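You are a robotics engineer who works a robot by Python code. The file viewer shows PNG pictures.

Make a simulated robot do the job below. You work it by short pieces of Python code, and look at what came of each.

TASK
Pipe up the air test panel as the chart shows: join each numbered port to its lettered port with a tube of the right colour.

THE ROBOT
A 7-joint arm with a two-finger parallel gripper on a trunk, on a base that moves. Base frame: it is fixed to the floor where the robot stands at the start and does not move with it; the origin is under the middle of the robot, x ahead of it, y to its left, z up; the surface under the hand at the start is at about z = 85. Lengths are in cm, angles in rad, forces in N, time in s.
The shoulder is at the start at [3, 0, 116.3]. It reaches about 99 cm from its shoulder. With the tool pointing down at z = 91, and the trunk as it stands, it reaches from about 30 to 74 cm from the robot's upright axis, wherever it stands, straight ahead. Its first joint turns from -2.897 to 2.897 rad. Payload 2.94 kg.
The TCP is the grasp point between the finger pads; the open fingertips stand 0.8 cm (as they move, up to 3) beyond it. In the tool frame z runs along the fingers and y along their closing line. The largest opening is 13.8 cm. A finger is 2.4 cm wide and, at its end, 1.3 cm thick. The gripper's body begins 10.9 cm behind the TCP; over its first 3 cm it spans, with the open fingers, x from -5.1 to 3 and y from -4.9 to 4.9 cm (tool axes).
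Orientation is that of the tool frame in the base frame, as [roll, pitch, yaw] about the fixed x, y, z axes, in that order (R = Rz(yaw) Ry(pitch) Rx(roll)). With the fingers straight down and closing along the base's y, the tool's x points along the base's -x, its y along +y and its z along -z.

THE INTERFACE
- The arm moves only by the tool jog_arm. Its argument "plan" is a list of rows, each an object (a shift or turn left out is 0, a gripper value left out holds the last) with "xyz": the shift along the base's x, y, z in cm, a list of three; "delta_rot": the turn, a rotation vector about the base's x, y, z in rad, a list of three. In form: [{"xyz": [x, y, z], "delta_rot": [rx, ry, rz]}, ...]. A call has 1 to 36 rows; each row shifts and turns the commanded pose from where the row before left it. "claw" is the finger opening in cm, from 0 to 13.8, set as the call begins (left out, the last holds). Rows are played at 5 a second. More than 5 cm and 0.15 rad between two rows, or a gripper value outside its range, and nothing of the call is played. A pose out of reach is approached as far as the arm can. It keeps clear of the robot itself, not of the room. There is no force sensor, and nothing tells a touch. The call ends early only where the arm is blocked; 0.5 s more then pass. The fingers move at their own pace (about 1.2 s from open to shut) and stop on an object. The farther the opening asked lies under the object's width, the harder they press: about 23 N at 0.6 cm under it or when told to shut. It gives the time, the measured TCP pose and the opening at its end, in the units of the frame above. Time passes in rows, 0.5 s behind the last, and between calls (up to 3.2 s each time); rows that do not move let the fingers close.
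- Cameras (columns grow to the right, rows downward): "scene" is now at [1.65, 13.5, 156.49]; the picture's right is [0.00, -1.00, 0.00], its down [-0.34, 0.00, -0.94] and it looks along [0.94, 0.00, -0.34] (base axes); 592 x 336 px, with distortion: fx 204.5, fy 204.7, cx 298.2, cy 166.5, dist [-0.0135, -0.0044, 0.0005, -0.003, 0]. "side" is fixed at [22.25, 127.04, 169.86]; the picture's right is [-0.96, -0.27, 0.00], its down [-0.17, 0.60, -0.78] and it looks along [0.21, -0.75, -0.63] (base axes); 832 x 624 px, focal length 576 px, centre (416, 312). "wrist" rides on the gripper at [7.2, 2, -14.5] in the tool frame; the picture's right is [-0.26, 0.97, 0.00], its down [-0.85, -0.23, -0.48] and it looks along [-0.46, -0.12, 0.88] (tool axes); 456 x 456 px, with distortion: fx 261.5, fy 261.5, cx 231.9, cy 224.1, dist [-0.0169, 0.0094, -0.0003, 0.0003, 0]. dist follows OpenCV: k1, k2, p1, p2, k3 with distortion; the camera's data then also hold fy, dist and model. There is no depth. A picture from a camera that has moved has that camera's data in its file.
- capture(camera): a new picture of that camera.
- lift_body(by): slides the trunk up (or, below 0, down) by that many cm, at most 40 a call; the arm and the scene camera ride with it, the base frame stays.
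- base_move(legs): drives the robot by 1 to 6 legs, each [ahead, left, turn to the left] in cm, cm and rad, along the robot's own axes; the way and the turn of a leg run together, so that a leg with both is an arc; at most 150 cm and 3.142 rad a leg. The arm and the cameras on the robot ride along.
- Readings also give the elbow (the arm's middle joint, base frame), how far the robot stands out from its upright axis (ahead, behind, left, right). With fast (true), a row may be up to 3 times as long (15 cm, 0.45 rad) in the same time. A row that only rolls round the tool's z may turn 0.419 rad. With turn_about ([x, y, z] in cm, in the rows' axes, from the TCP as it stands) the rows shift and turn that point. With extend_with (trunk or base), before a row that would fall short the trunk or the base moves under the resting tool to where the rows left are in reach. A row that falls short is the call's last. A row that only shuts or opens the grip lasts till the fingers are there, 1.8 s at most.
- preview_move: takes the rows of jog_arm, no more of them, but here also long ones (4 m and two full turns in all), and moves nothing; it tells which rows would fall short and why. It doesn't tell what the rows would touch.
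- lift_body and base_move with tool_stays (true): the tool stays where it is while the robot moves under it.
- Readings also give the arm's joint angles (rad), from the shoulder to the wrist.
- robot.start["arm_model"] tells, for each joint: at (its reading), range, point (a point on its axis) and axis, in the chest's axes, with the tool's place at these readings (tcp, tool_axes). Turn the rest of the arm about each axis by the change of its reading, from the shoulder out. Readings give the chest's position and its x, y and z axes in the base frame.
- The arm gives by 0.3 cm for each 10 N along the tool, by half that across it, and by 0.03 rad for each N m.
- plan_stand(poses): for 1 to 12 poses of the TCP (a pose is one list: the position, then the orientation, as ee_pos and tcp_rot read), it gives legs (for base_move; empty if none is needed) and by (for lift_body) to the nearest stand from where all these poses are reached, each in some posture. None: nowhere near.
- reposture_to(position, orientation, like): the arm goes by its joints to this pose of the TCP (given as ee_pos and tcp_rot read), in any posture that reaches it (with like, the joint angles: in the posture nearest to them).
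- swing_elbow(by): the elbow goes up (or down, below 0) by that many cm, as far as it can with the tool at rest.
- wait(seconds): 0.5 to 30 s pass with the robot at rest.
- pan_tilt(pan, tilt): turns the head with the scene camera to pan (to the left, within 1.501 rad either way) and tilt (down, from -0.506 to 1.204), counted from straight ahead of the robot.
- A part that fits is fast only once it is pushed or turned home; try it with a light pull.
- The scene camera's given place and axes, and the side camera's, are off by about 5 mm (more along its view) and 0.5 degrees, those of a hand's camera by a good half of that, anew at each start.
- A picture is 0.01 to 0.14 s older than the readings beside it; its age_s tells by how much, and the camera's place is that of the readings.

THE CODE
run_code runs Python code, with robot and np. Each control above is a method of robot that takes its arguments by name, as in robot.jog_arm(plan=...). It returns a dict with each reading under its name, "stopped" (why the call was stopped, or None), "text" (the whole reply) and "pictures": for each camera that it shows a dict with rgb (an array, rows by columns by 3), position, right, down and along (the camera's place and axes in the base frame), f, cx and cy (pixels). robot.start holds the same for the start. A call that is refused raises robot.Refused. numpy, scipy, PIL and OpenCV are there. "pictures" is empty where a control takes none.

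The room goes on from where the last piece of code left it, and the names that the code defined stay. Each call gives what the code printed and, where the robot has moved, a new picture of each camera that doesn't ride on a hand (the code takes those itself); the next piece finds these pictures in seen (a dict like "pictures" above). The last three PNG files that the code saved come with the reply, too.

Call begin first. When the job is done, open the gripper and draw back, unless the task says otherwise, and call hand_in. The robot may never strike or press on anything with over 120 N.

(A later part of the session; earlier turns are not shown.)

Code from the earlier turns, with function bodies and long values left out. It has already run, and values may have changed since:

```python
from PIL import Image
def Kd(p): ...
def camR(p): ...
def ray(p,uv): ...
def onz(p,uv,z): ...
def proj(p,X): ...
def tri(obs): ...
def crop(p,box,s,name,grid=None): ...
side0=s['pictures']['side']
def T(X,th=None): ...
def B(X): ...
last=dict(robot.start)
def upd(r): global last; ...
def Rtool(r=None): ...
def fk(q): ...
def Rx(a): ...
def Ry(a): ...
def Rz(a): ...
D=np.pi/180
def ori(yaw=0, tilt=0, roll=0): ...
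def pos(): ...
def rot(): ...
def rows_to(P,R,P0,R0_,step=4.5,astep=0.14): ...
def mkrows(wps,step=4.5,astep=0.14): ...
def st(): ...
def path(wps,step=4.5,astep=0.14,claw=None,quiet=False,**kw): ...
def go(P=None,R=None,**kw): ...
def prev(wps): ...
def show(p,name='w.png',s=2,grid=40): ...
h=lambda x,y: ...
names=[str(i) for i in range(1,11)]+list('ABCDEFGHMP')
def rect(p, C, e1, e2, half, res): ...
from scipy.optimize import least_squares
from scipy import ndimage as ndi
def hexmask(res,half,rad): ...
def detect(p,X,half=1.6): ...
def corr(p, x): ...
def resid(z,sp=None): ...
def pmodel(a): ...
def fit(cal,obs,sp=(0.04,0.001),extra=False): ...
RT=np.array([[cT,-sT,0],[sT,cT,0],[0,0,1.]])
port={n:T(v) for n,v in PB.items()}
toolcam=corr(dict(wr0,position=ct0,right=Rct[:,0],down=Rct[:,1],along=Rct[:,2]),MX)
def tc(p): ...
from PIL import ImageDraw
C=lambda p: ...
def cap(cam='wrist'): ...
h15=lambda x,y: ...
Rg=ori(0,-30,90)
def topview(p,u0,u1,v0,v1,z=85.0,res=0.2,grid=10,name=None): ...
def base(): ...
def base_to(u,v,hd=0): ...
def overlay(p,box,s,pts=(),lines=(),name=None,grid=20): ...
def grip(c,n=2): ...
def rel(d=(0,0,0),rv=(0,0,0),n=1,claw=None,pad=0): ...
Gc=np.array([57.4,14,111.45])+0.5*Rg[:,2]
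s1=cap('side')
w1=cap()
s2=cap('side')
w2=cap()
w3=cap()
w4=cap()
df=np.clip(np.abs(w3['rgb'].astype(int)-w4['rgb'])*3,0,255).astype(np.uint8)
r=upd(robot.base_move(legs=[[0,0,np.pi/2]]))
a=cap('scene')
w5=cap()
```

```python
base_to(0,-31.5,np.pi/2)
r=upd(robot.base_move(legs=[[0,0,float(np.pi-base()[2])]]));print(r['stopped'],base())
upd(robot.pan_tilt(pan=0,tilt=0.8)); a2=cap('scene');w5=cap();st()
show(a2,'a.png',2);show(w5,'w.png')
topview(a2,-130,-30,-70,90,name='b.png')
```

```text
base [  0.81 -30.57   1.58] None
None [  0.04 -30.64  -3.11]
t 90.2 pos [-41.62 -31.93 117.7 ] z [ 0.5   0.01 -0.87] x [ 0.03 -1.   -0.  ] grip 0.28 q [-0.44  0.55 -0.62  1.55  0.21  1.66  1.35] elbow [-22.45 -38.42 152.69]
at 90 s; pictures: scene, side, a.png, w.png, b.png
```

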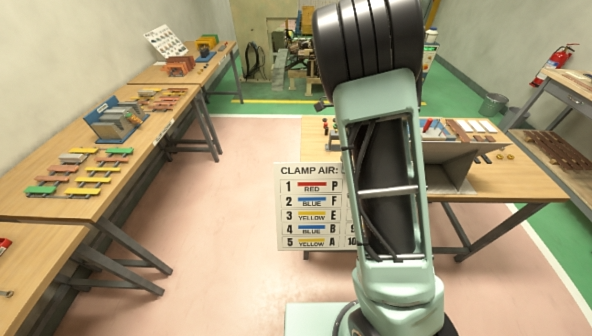

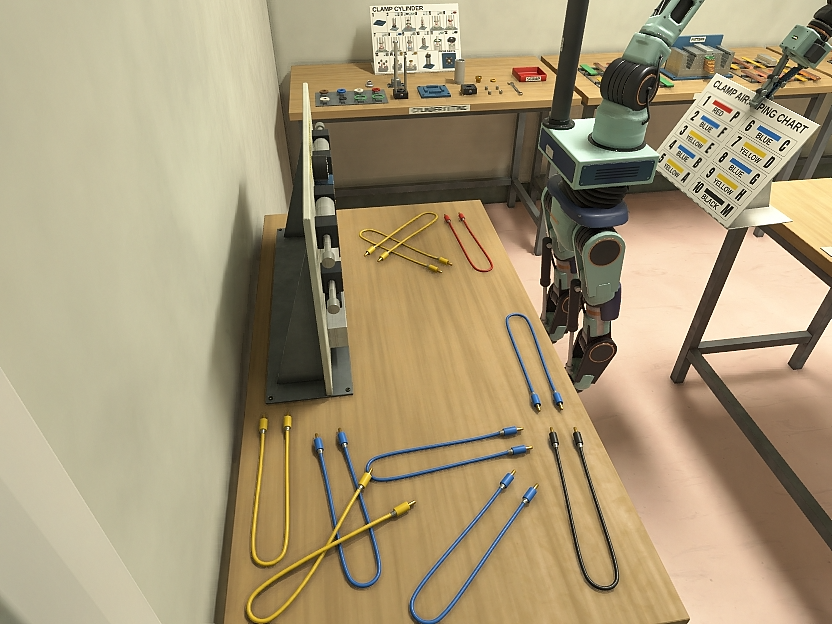

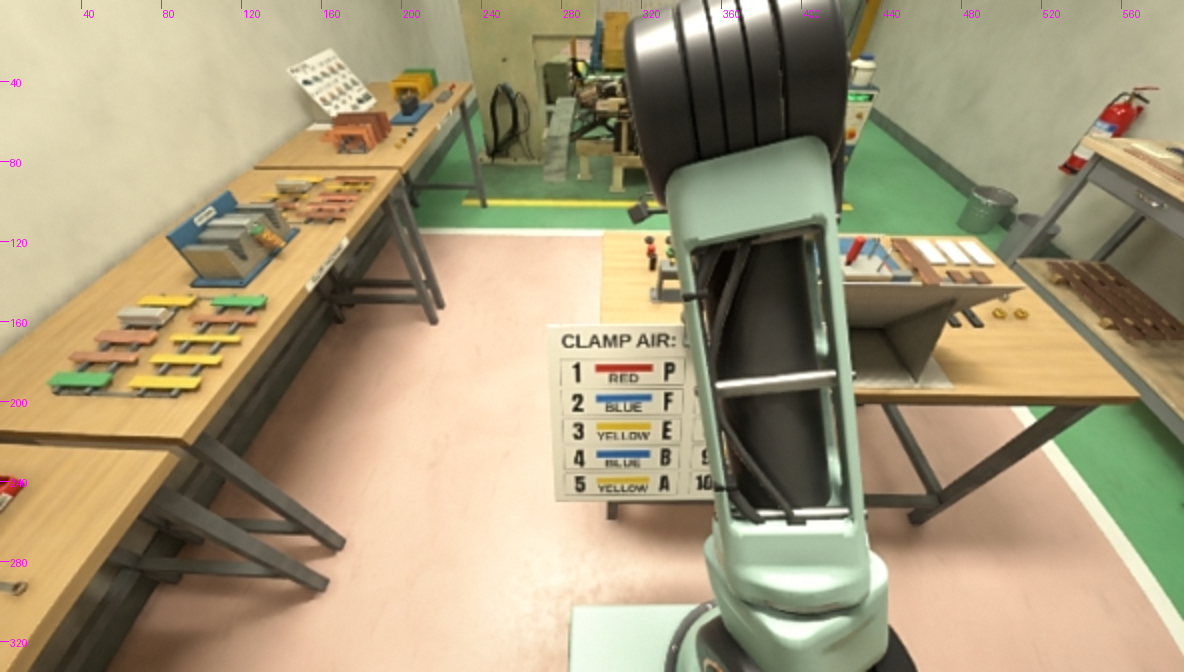

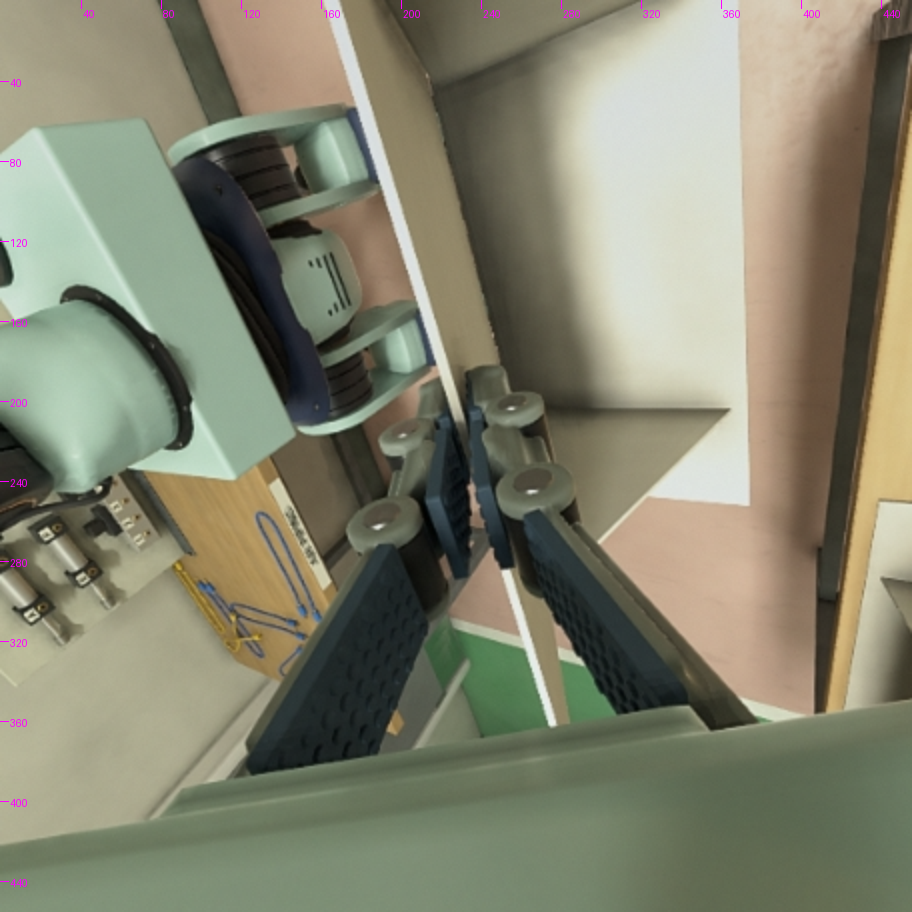

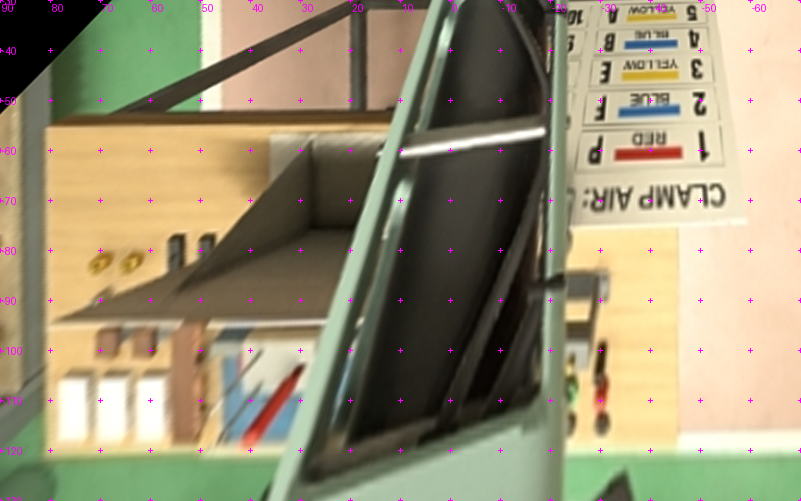

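```python
print(T(onz(w5,h(877,501),85.4)), T(onz(a,h(611,476),85.4)), T(tri([(w5,h(877,501)),(a,h(611,476))])[0]))
print('corner',T(tri([(side0,(738,186)),(a,h(402,505))])[0]))
r=upd(robot.base_move(legs=[[25,0,-0.03]]));print(r['stopped'],base());st()
Rg2=ori(180,-30,90)
go((-72.5,-31.5,116),Rg2,step=1.2)
w6=cap();show(w6)
```

```text
[-55.81  -7.22  85.4 ] [-56.14  -6.72  85.4 ] [-56.06  -6.8   85.05]
corner [-53.39 -43.94  86.55]
None [-24.69 -31.    -3.15]
t 92.3 pos [-66.72 -30.7  117.53] z [ 0.5  -0.   -0.87] x [-0.01 -1.   -0.  ] grip 0.28 q [-0.44  0.55 -0.62  1.55  0.21  1.66  1.35] elbow [-47.6  -37.9  152.67]
err 0.16 0.005 t 93.9 pos [-72.6  -31.62 116.  ] z [ 0.5   0.   -0.87] x [-0. -1. -0.] grip 0.28 q [-0.37  0.72 -0.58  1.31  0.27  1.73  1.35] elbow [-52.96 -38.21 148.53]
at 94 s; pictures: scene, side, w.png
```

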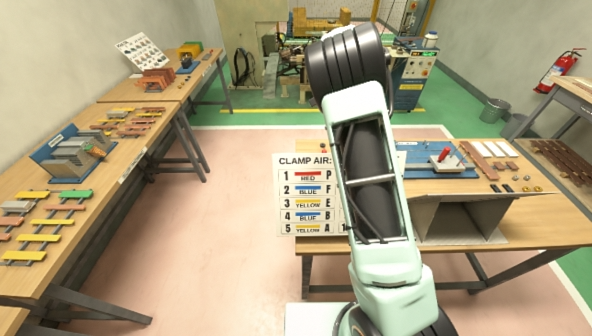

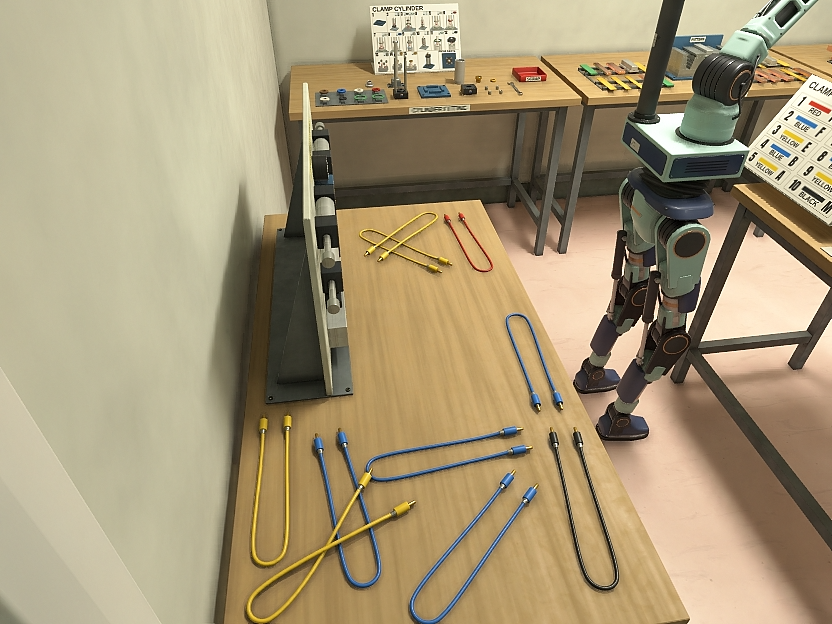

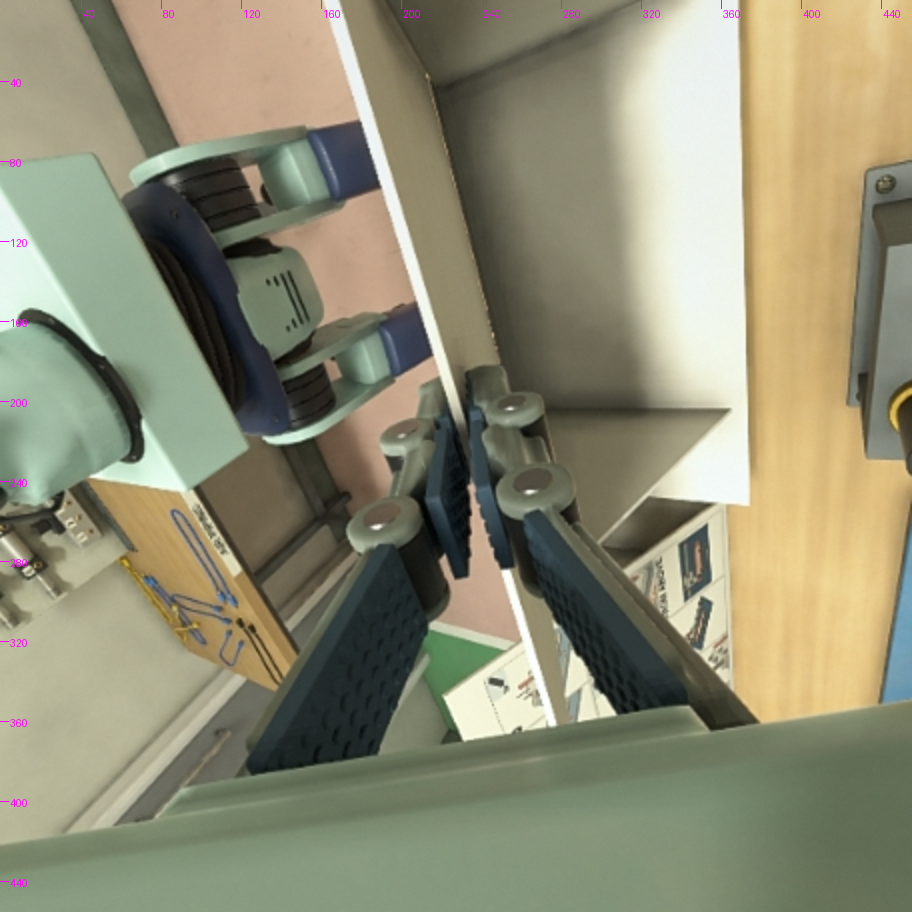

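```python
def corner_px(p):
    # subpixel position of chart base back edge at row 100 and 230
    out=[]
    for row in (60,230):
        l=p['rgb'][row-4:row+5,355:395].astype(float).mean(0)[:,2]; gdt=-np.diff(l); k=np.argmax(gdt); w=gdt[max(k-2,0):k+3].clip(0); out.append(355.5+(np.arange(max(k-2,0),k+3)[:len(w)]*w).sum()/w.sum())
    return np.array(out)
print(corner_px(w6),corner_px(w1))
L=[]
for dz in [2,1.2,0.8,0.4,0.3,0.3,0.3]:
    rel((0,0,-dz),n=max(1,int(dz/0.4)),pad=1);p=cap();L.append(p);print(pos(),last['grip_width'],corner_px(p))
show(p)
```

```text
[369.88 373.97] [365.89 370.65]
[-72.66 -31.64 114.17] 0.28 [369.77 373.89]
[-72.57 -31.54 112.97] 0.28 [369.76 373.83]
[-72.45 -31.48 112.19] 0.28 [369.72 373.85]
[-72.59 -31.51 111.7 ] 0.28 [369.66 373.8 ]
[-72.63 -31.63 111.35] 0.28 [369.67 373.79]
[-72.39 -31.51 111.16] 0.28 [368.89 373.32]
[-72.45 -31.48 111.  ] 0.28 [366.33 370.88]
at 100 s; pictures: scene, side, w.png
```

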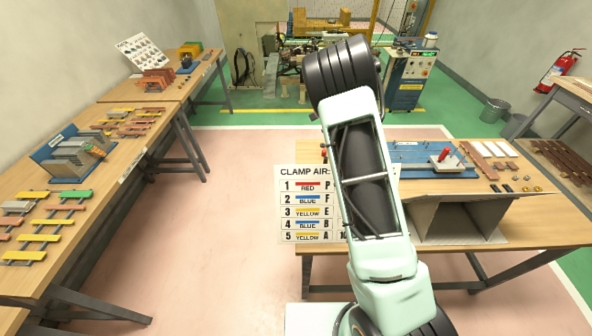

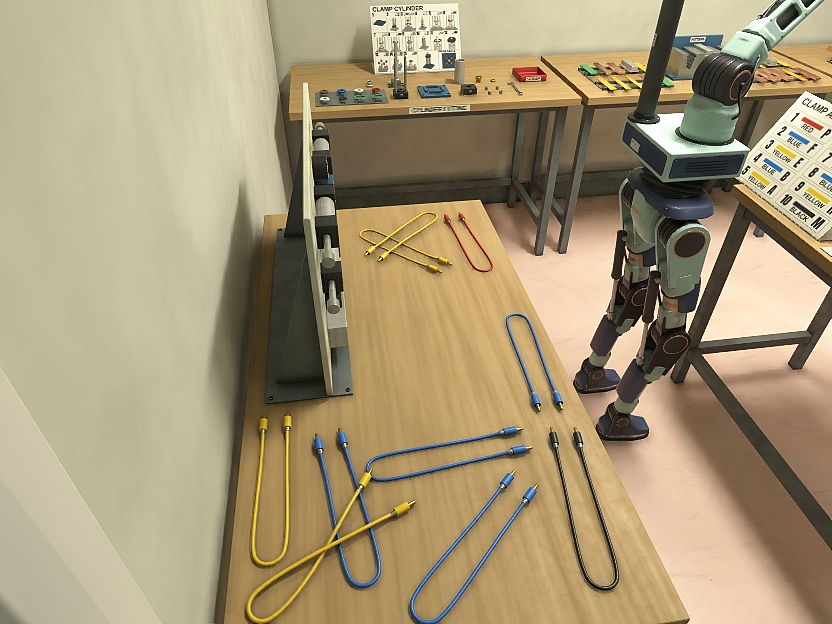

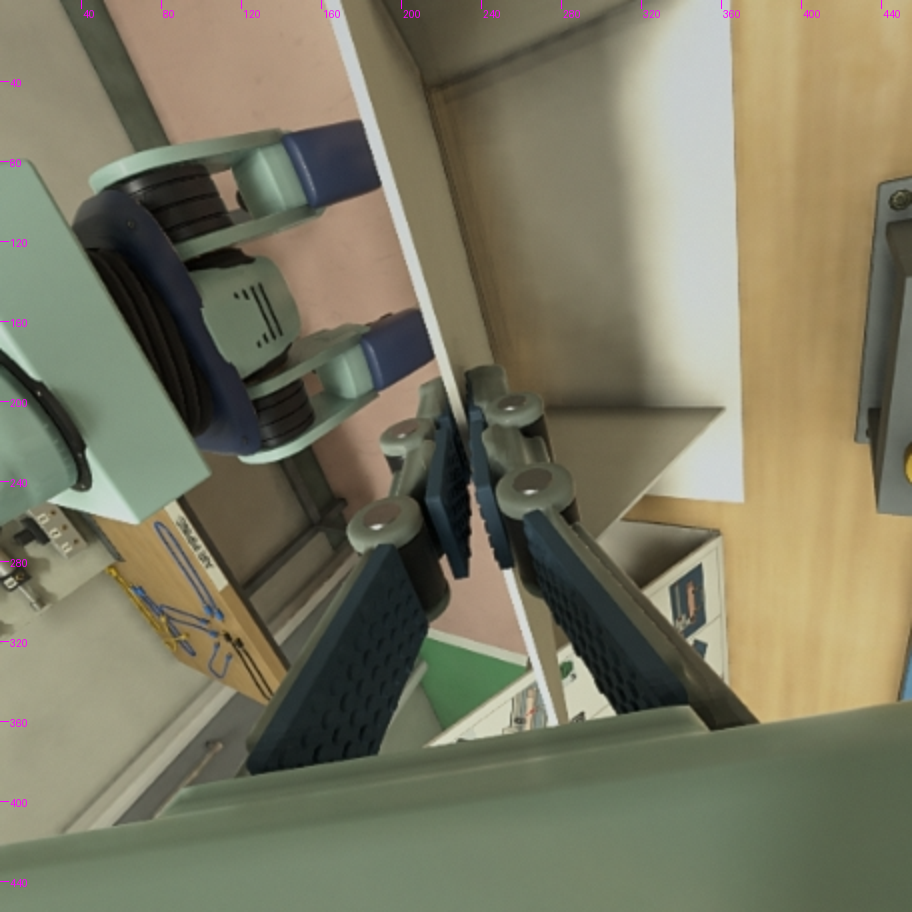

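```python
chart_park=dict(P=pos().copy(),R=Rg2.copy(),base=base().copy(),w=p)
grip(4);p=cap();print(corner_px(p))
rel(-6*Rg2[:,2],n=4,pad=1)
chart_park['w_above']=cap();chart_park['above']=pos().copy()
path([(pos()+np.array([0,0,5]),ori(180,-15,90)),((-60,-31,126),ori(180,0,90))])
show(cap())
r=upd(robot.base_move(legs=[[-22,0,0]]));print(r['stopped'],base())
r=upd(robot.base_move(legs=[[0,0,float(-base()[2]-(2*np.pi if base()[2]<0 else 0))*(-1) if False else np.pi-0.001]]));print(r['stopped'],base())
base_to(3,-8,0);st()
```

```text
[364.74 370.15]
err 0.19 0.003 t 103.7 pos [-59.9  -30.99 125.84] z [-0.  0. -1.] x [-0. -1. -0.] grip 3.99 q [-0.66 -0.2  -0.56  2.01 -0.11  1.29  1.7 ] elbow [-25.41 -26.8  159.09]
None [ -1.91 -31.28  -3.14]
None [ -2.55 -30.82  -0.1 ]
base [ 2.04 -7.51  0.  ] None
t 115.8 pos [ 37.22  -7.16 125.8 ] z [-0. -0. -1.] x [-0.01  1.   -0.  ] grip 3.99 q [-0.66 -0.19 -0.56  2.01 -0.11  1.3   1.7 ] elbow [  3.24 -11.45 159.02]
at 116 s; pictures: scene, side, w.png
```

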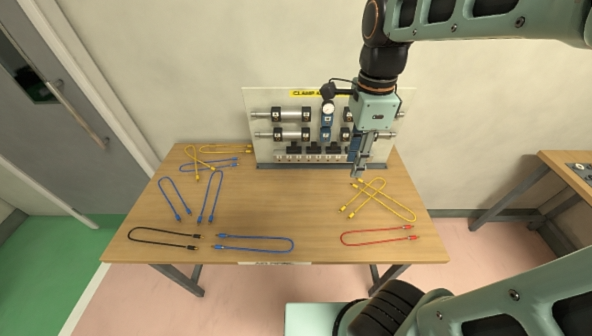

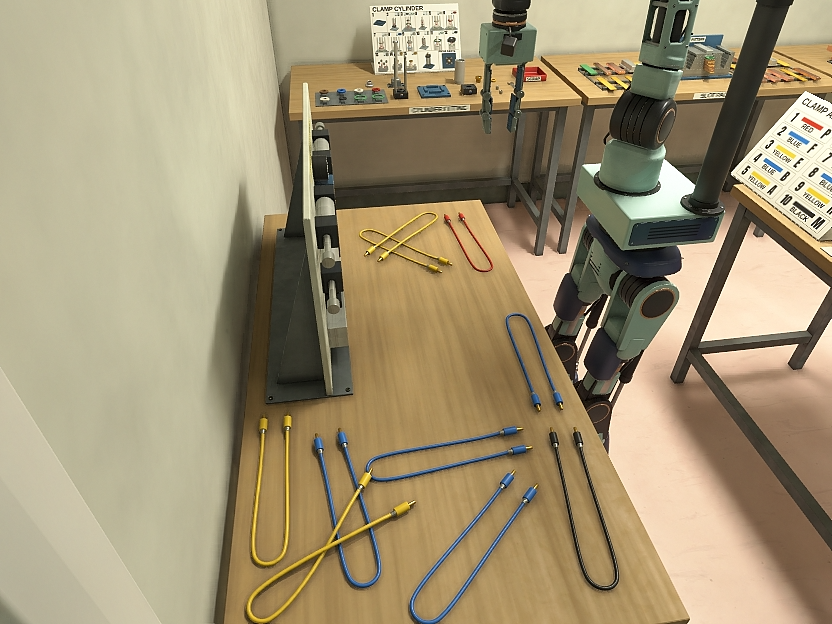

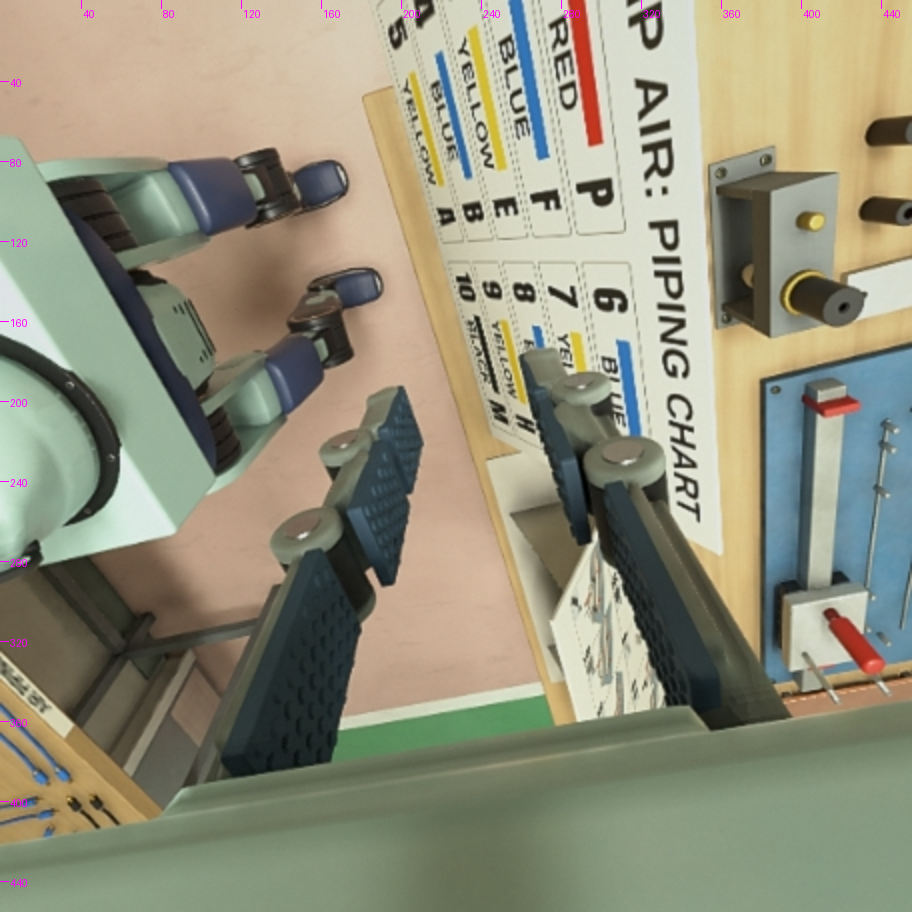

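```python
sd=cap('side');topview(sd,25,100,-50,82,z=85.6,res=0.11,name='a.png')
go((52,-20,108),ori(0,0,120),claw=13.8);V=[cap()]
go((58,-21,92),ori(0,0,135));V.append(cap())
go((60,-22,92),ori(40,40,180));V.append(cap())
Image.fromarray(np.hstack([p['rgb'] for p in V])).save('b.png')
show(V[2])
```

```text
err 0.45 0.004 t 118.1 pos [ 52.33 -19.75 107.81] z [-0.  0. -1.] x [0.5  0.87 0.  ] grip 13.82 q [-0.26  0.56 -0.68  1.77  0.42  0.96  1.51] elbow [ 26.45  -3.92 152.4 ]
err 0.33 0.006 t 119.4 pos [ 58.18 -21.19  91.81] z [-0.01 -0.   -1.  ] x [ 0.71  0.71 -0.  ] grip 13.82 q [-0.12  0.97 -0.56  1.56  0.65  0.81  1.66] elbow [ 36.32  -5.37 141.26]
err 0.46 0.007 t 121.4 pos [ 59.74 -22.06  92.37] z [ 0.5   0.41 -0.77] x [0.59 0.49 0.64] grip 13.82 q [ 0.55  0.89 -0.02  1.8   1.35  0.69  0.7 ] elbow [ 30.95 -23.41 143.45]
at 121 s; pictures: scene, side, a.png, b.png, w.png
```

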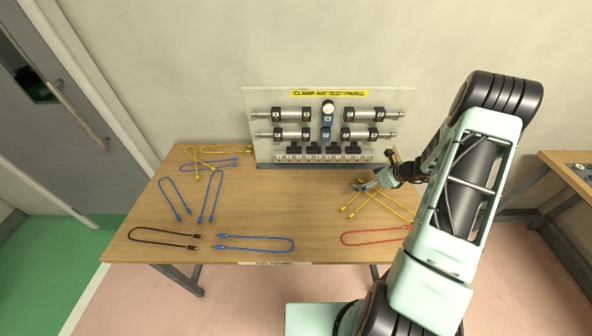

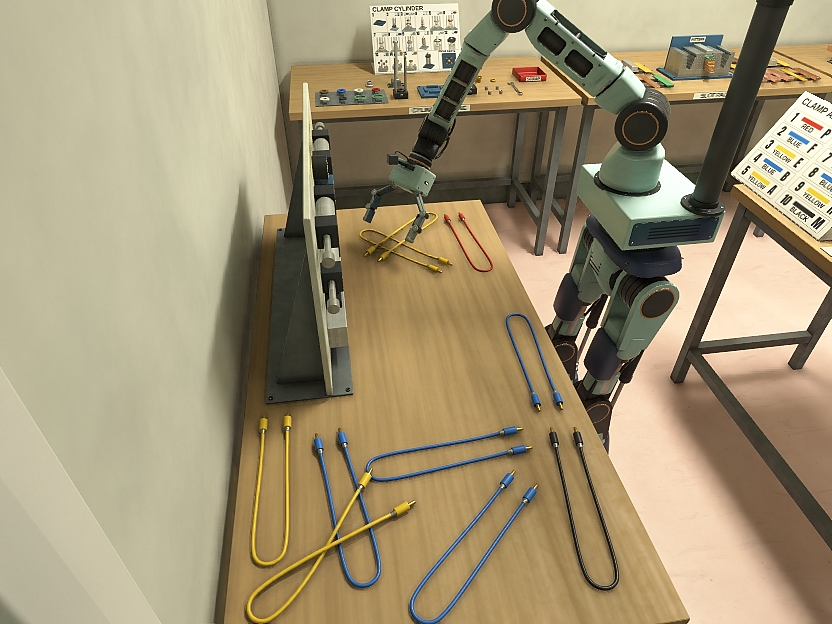

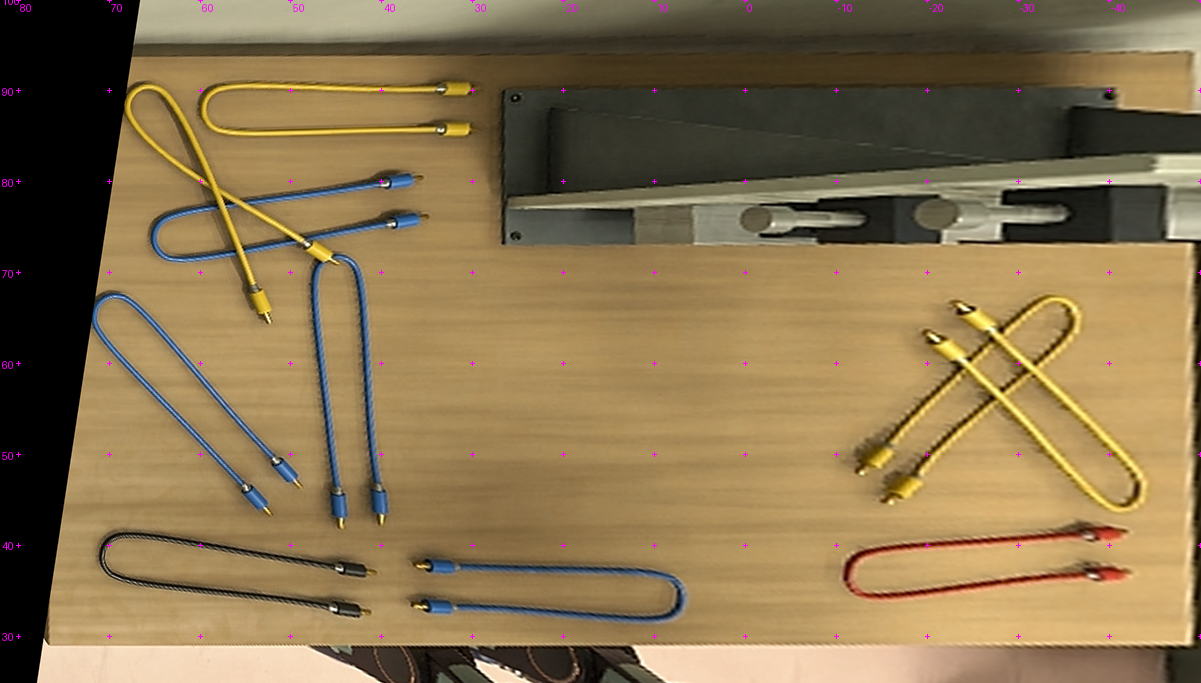

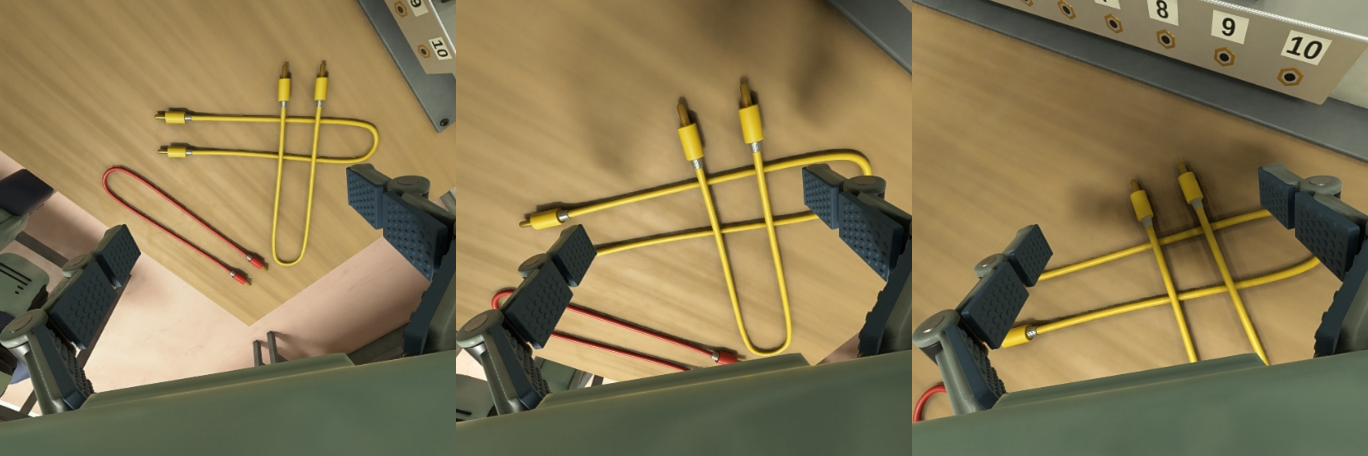

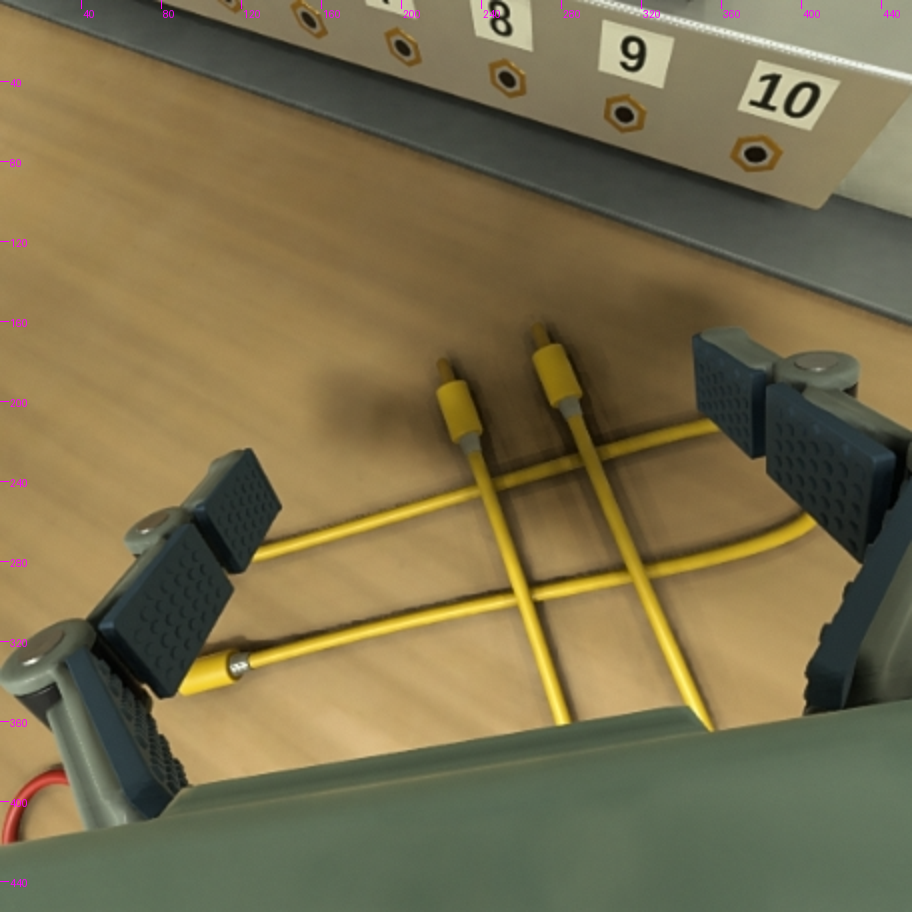

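```python
ims=[np.array(topview(p,57,69,-28,-16,z=85.7,res=0.025,grid=1)) for p in V]
Image.fromarray(np.hstack(ims)).save('a.png')
overlay(V[1],(205,60,325,190),8,name='b.png',grid=10)
for n in ['6','7','8','9','10']:
    uv,sc=detect(V[2],port[n]); o,v=ray(V[2],uv);o=T(o);v=T(v); print(n,sc,o+v*(72.6-o[0])/v[0]-port[n])
```

```text
6 0.8379583358764648 [-0.    0.21 -0.25]
7 0.8827879428863525 [-0.    0.19 -0.24]
8 0.886849045753479 [-0.    0.15 -0.24]
9 0.8780655860900879 [-0.    0.12 -0.24]
10 0.8758185505867004 [-0.    0.09 -0.23]
at 121 s; pictures: a.png, b.png
```

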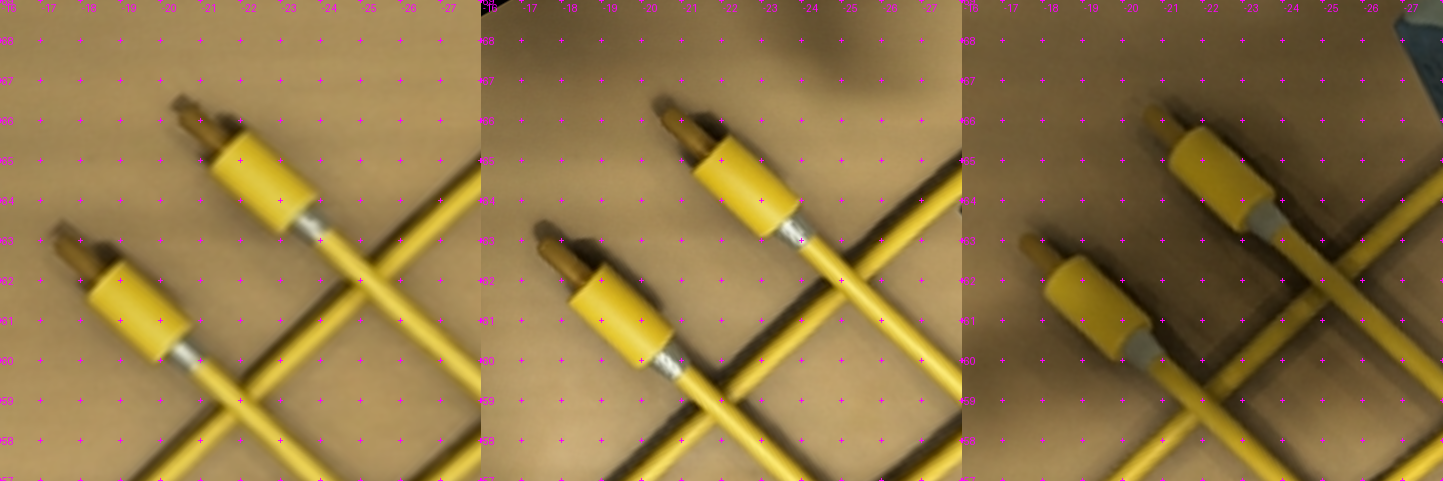

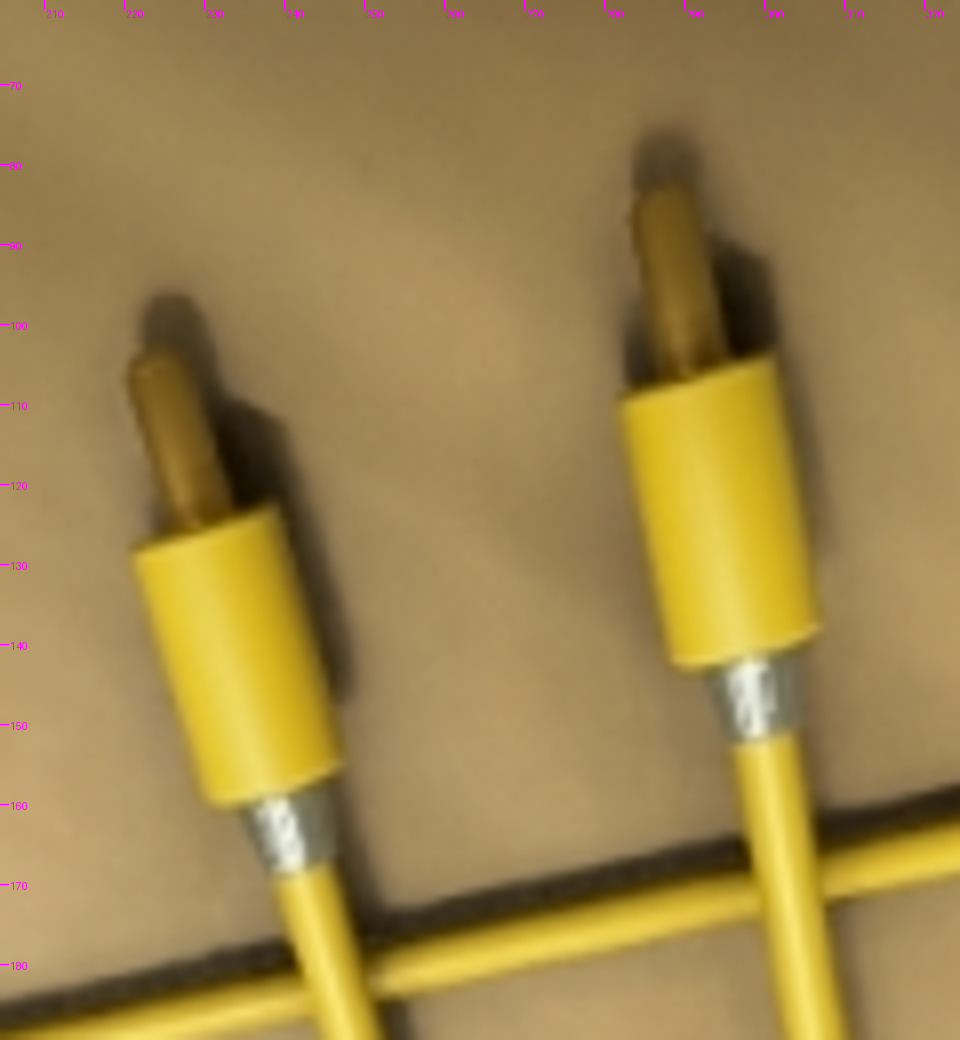

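```python
def porterr(p,ns=None,thr=0.72):
    out=[]
    for n in ns or names:
        uv0=proj(p,B(port[n]))
        if (B(port[n])-p['position'])@p['along']<3 or not(10<uv0[0]<446 and 10<uv0[1]<370): continue
        uv,sc=detect(p,port[n])
        if uv is not None and sc>thr: out.append((n,uv,sc))
    return out
def pnp(p,ds,sp=(0.15,0.002)):
    X=B(np.array([port[d[0]] for d in ds]));U=np.array([d[1] for d in ds])
    def res(x): return np.concatenate([((proj(corr(p,x),X)-U)/0.12).ravel(),x[:3]/sp[0],x[3:]/sp[1]])
    so=least_squares(res,np.zeros(6),loss='soft_l1',x_scale=np.array([1,1,1,.01,.01,.01]))
    return corr(p,so.x),so
def chk():
    p=cap();ds=porterr(p);q,so=pnp(p,ds)
    alt=p['tcp']+p['Rt']@toolcam['position']
    print(len(ds),'tcp',pos(),'cam read',T(p['position']),'cam-from-tcp',T(alt),'pnp',T(q['position']),'d',T(q['position']-p['position']),so.x[3:]*1000,'rms %.2f'%(0.12*np.sqrt(np.mean(so.fun[:-6]**2))),p['age_s']);return p
chk();upd(robot.wait(seconds=1));chk();upd(robot.wait(seconds=1));chk()
go((62,-17,96),ori(0,45,180));chk();upd(robot.wait(seconds=1));chk()
for d in [(0.2,0,0),(0,0.2,0),(0,0,0.2),(-0.2,0,0),(0,-.2,0),(0,0,-.2),(0,0,0),(0,0,0)]:
    rel(d,pad=1);print(d,end=' ');p=chk()
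show(p)
```

```text
4 tcp [ 59.74 -22.06  92.37] cam read [ 58.02 -25.56 107.44] cam-from-tcp [ 58.1 -25.7 107.5] pnp [ 58.11 -25.65 107.56] d [ 0.09 -0.09  0.12] [0.5  0.23 0.24] rms 0.01 0.043
4 tcp [ 59.55 -22.09  92.37] cam read [ 57.94 -25.63 107.41] cam-from-tcp [ 57.93 -25.74 107.5 ] pnp [ 58.07 -25.63 107.43] d [0.13 0.01 0.02] [ 0.04  0.38 -0.74] rms 0.02 0.038
4 tcp [ 59.55 -22.09  92.42] cam read [ 58.02 -25.53 107.47] cam-from-tcp [ 57.93 -25.74 107.55] pnp [ 58.07 -25.62 107.5 ] d [ 0.05 -0.08  0.04] [ 0.34 -0.07  0.2 ] rms 0.02 0.033
err 0.18 0.006 t 124.9 pos [ 61.96 -16.97  95.83] z [ 0.71  0.   -0.7 ] x [ 0.7  -0.    0.71] grip 13.82 q [ 0.21  0.73 -0.05  2.15  2.77  0.55  0.18] elbow [ 30.92 -13.06 147.88]
7 tcp [ 61.96 -16.97  95.83] cam read [ 56.97 -18.78 110.43] cam-from-tcp [ 57.   -18.82 110.55] pnp [ 57.08 -18.66 110.51] d [0.1  0.13 0.08] [ 0.33 -0.1  -1.33] rms 0.01 0.043
7 tcp [ 62.   -16.95  95.84] cam read [ 56.99 -18.76 110.43] cam-from-tcp [ 57.03 -18.79 110.56] pnp [ 57.1 -18.7 110.5] d [0.11 0.06 0.07] [ 0.26 -0.48 -1.06] rms 0.02 0.039
(0.2, 0, 0) 7 tcp [ 62.12 -17.01  95.93] cam read [ 57.23 -18.75 110.53] cam-from-tcp [ 57.16 -18.85 110.66] pnp [ 57.36 -18.67 110.64] d [0.14 0.09 0.11] [ 0.47 -0.98  0.4 ] rms 0.02 0.02
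(0, 0.2, 0) 7 tcp [ 62.27 -16.87  95.92] cam read [ 57.27 -18.53 110.65] cam-from-tcp [ 57.33 -18.69 110.65] pnp [ 57.33 -18.47 110.64] d [ 0.06  0.06 -0.01] [ 0.1  -0.65  0.68] rms 0.02 0.017
(0, 0, 0.2) 7 tcp [ 62.23 -16.73  96.15] cam read [ 57.23 -18.48 110.71] cam-from-tcp [ 57.29 -18.55 110.88] pnp [ 57.32 -18.48 110.85] d [ 0.09 -0.    0.14] [ 0.28 -1.94  0.24] rms 0.02 0.015
(-0.2, 0, 0) 7 tcp [ 62.19 -16.92  96.09] cam read [ 57.32 -18.63 110.76] cam-from-tcp [ 57.25 -18.76 110.82] pnp [ 57.29 -18.54 110.91] d [-0.04  0.1   0.16] [-0.2  -1.69 -0.85] rms 0.02 0.045
(0, -0.2, 0) 7 tcp [ 62.24 -16.99  96.11] cam read [ 57.14 -18.67 110.89] cam-from-tcp [ 57.3  -18.84 110.84] pnp [ 57.24 -18.72 110.89] d [ 0.11 -0.05 -0.  ] [-0.17 -1.42 -1.92] rms 0.03 0.043
(0, 0, -0.2) 7 tcp [ 62.16 -17.    95.99] cam read [ 57.32 -18.85 110.62] cam-from-tcp [ 57.22 -18.82 110.72] pnp [ 57.29 -18.74 110.69] d [-0.02  0.11  0.07] [-0.25 -1.25 -0.58] rms 0.02 0.041
(0, 0, 0) 7 tcp [ 62.12 -16.99  95.97] cam read [ 57.3  -18.84 110.61] cam-from-tcp [ 57.18 -18.81 110.7 ] pnp [ 57.26 -18.73 110.67] d [-0.03  0.11  0.06] [-0.31 -1.29 -0.48] rms 0.02 0.038
(0, 0, 0) 7 tcp [ 62.12 -16.99  95.97] cam read [ 57.3  -18.84 110.61] cam-from-tcp [ 57.18 -18.81 110.7 ] pnp [ 57.27 -18.74 110.67] d [-0.03  0.1   0.06] [-0.32 -1.41 -0.52] rms 0.02 0.036
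at 130 s; pictures: scene, side, w.png
```

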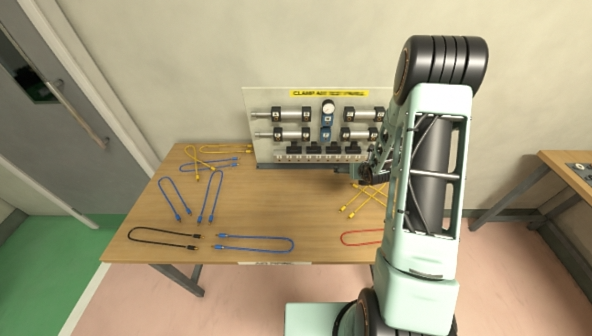

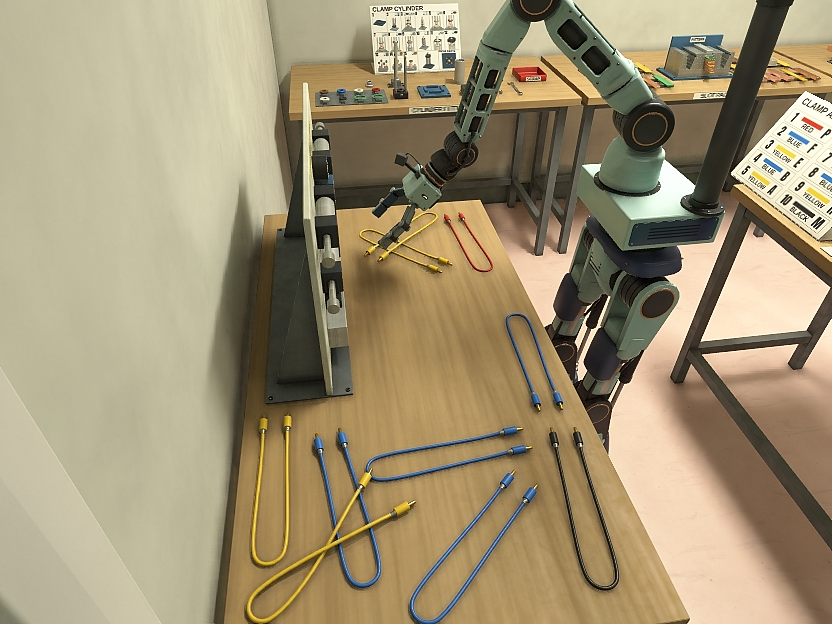

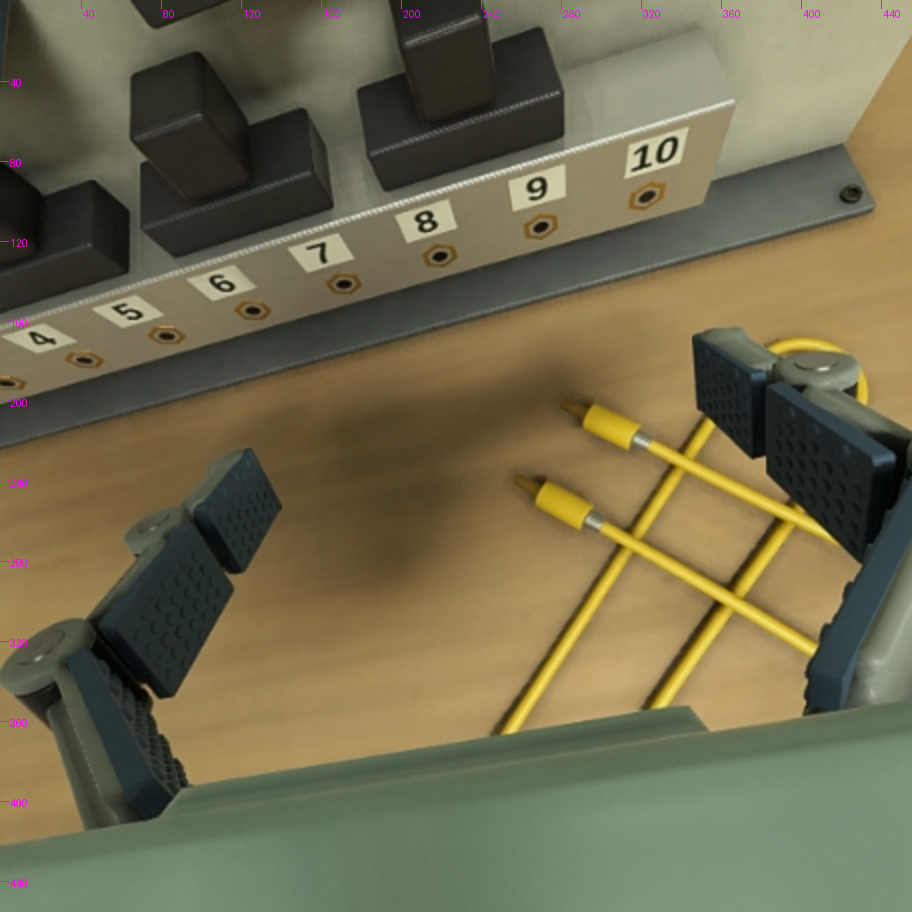

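```python
DIM=dict(rb=0.70,lb=2.5,rn=0.27,ln=1.5)
def adir(yaw,pit): return np.array([np.cos(yaw)*np.cos(pit),np.sin(yaw)*np.cos(pit),np.sin(pit)])
def contour(F,a,c,dm):
    # returns list of (points, outward 3D normals, tag); all in one frame
    w=c-F; sc=w@a; e1=w-sc*a; Dd=np.linalg.norm(e1); e1=e1/Dd; e2=np.cross(a,e1)
    P=[];Tn=[];N=[];tag=[]
    def side(r,ss,t):
        th=np.arccos(min(r/Dd,1))
        for sg in(-1,1):
            n=np.cos(th)*e1+sg*np.sin(th)*e2
            for s_ in ss: P.append(F+s_*a+r*n);Tn.append(a);N.append(n);tag.append(t)
    def rim(s_,r,sg,t,ths):
        vis=(sc-s_)*sg>0
        for th in ths:
            if vis: th=np.pi-th
            n=np.cos(th)*e1+np.sin(th)*e2
            P.append(F+s_*a+r*n);Tn.append(np.cross(a,n));N.append(a*sg);tag.append(t)
    side(dm['rb'],np.linspace(-dm['lb']+0.25,-0.25,10),0)
    th=np.array([-62,-52,-42,-32,32,42,52,62])*D
    rim(0,dm['rb'],1,1,th);rim(-dm['lb'],dm['rb'],-1,2,np.array([-68,-60,-52,52,60,68])*D)
    side(dm['rn'],np.linspace(0.5,dm['ln']-0.25,6),3)
    rim(dm['ln'],dm['rn']*0.7,1,4,np.array([-20,0,20])*D)
    return np.array(P),np.array(Tn),np.array(N),np.array(tag)
def feat(p):
    if 'feat' not in p:
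        p['feat']=np.stack([ndi.spline_filter(p['rgb'][...,k].astype(float),3) for k in range(3)])
    return p['feat']
def edges(p,pj,P,Tn,N,rng):
    U=pj(P);t=pj(P+0.01*Tn)-U;t/=np.linalg.norm(t,axis=1)[:,None]+1e-12
    n=np.stack([t[:,1],-t[:,0]],1); n*=np.sign(((pj(P+0.01*N)-U)*n).sum(1))[:,None]
    ss=np.arange(-rng-0.75,rng+0.76,0.25)
    f=feat(p);pr=0
    for o in(-0.7,0,0.7):
        Q=U[:,None,:]+ss[None,:,None]*n[:,None,:]+o*t[:,None,:]
        pr=pr+np.stack([ndi.map_coordinates(f[k],[Q[...,1],Q[...,0]],order=3,prefilter=False,mode='nearest') for k in range(3)],-1)/3
    gq=pr[:,4:]-pr[:,:-4];s2=ss[2:-2]
    lum=gq.mean(-1,keepdims=True); gm=np.sqrt((lum[...,0]**2)*1.0+((gq-lum)**2).sum(-1)*2)
    gw=gm*np.exp(-0.5*(s2/(rng*1.0))**2)
    k=np.clip(np.argmax(gw,1),1,len(s2)-2);i=np.arange(len(k))
    for _ in range(3): k=np.clip(k+np.argmax(np.stack([gm[i,k-1],gm[i,k],gm[i,k+1]]),0)-1,1,len(s2)-2)
    a_,b_,c_=gm[i,k-1],gm[i,k],gm[i,k+1]
    ok=(b_>=a_)&(b_>=c_)
    off=s2[k]+0.25*np.clip(0.5*(a_-c_)/(a_-2*b_+c_-1e-9),-1,1)
    return U+off[:,None]*n,n,np.clip(b_/25,0,1)*ok
def fitplug(views,x0,sig,dm=None,free=(),mask=None,rngs=(4,2.5,1.5,1.5),wt=(1,1,1,0.7,0.7),extra=None):
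    # views: list of (picture, frame) frame 'T' table or 'tool'; x=[F(3),yaw,pitch]
    dm=dict(dm or DIM);x0=np.array(x0,float);x=np.concatenate([x0,[dm[k] for k in free]])
    VV=[]
    for p,fr in views:
        if fr=='T': VV.append((p,(lambda X,p=p:proj(p,B(X))),T(p['position'])))
        else: VV.append((p,(lambda X:proj(toolcam,X@fr)),fr@toolcam['position']))
    def cont(x,c): return contour(x[:3],adir(x[3],x[4]),c,dict(dm,**dict(zip(free,x[5:]))))
    for rng in rngs:
        M=[]
        for p,pj,c in VV:
            P,Tn,N,tag=cont(x,c);E,n,w=edges(p,pj,P,Tn,N,rng);w=w*np.array(wt)[tag]
            if mask is not None: w=w*mask(P,c)
            M.append((E,n,w,tag))
        def res(x):
            r=[((pj(cont(x,c)[0])-E)*n).sum(1)*w/0.3 for (p,pj,c),(E,n,w,_) in zip(VV,M)]
            return np.concatenate(r+[(x[:5]-x0)/np.array(sig)]+([extra(x)] if extra else []))
        nE=sum(len(m[0]) for m in M)
        def loss(z):
            r=np.empty((3,len(z)));r[0]=np.log1p(z);r[1]=1/(1+z);r[2]=-1/(1+z)**2
            r[0,nE:]=z[nE:];r[1,nE:]=1;r[2,nE:]=0;return r
        so=least_squares(res,x,loss=loss,f_scale=1.0 if rng<2 else 3,x_scale=np.array([1,1,1,.3,.3]+[1]*len(free)),max_nfev=30);x=so.x
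    W=np.concatenate([m[2] for m in M]); inl=(np.abs(so.fun[:nE])<1.7*W)&(W>0.2)
    return dict(x=x,F=x[:3],a=adir(x[3],x[4]),M=M,VV=VV,cont=cont,inl=inl.sum()/len(views),dm=dict(dm,**dict(zip(free,x[5:]))))
def drawfit(f,i=0,half=45,s=5,pts=(),ctr=None):
    p,pj,c=f['VV'][i];U=pj(f['cont'](f['x'],c)[0]);m=(U.mean(0) if ctr is None else np.array(ctr)).astype(int)
    box=(m[0]-half,m[1]-half,m[0]+half,m[1]+half)
    im=overlay(p,box,s,pts=pts,grid=20);d=ImageDraw.Draw(im)
    for uv,w in zip(U,f['M'][i][2]):
        x,y=(uv[0]+.5-box[0])*s,(uv[1]+.5-box[1])*s; d.ellipse([x-1,y-1,x+1,y+1],fill=(0,255,0) if w>0.2 else (255,0,0))
    return np.array(im)
pv=pnp(p,porterr(p))[0]; v2=pnp(V[2],porterr(V[2]))[0]
ims=[]
for F0 in [(62.1,-18.65,85.7),(65.25,-21.75,85.7)]:
    f=fitplug([(V[0],'T'),(V[1],'T'),(v2,'T'),(pv,'T')],[*F0,42*D,0],[1,1,1,.3,.3],free=('rb','lb','rn','ln'))
    print(f['F'],f['x'][3:5]/D,f['dm'],f['inl']);ims.append(np.hstack([drawfit(f,i,40,4) for i in range(4)]))
Image.fromarray(np.vstack(ims)).save('a.png')
```

```text
[ 61.97 -18.7   86.18] [ 45.14 -20.2 ] {'rb': np.float64(0.6310048092871173), 'lb': np.float64(2.1964715590233284), 'rn': np.float64(0.39529107207893066), 'ln': np.float64(1.6751250696604734)} 25.5
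[ 65.1  -21.66  86.29] [ 43.79 -16.33] {'rb': np.float64(0.6297518635416232), 'lb': np.float64(2.2118026955821772), 'rn': np.float64(0.2799510966869607), 'ln': np.float64(1.9521959572347105)} 25.75
at 130 s; pictures: a.png
```

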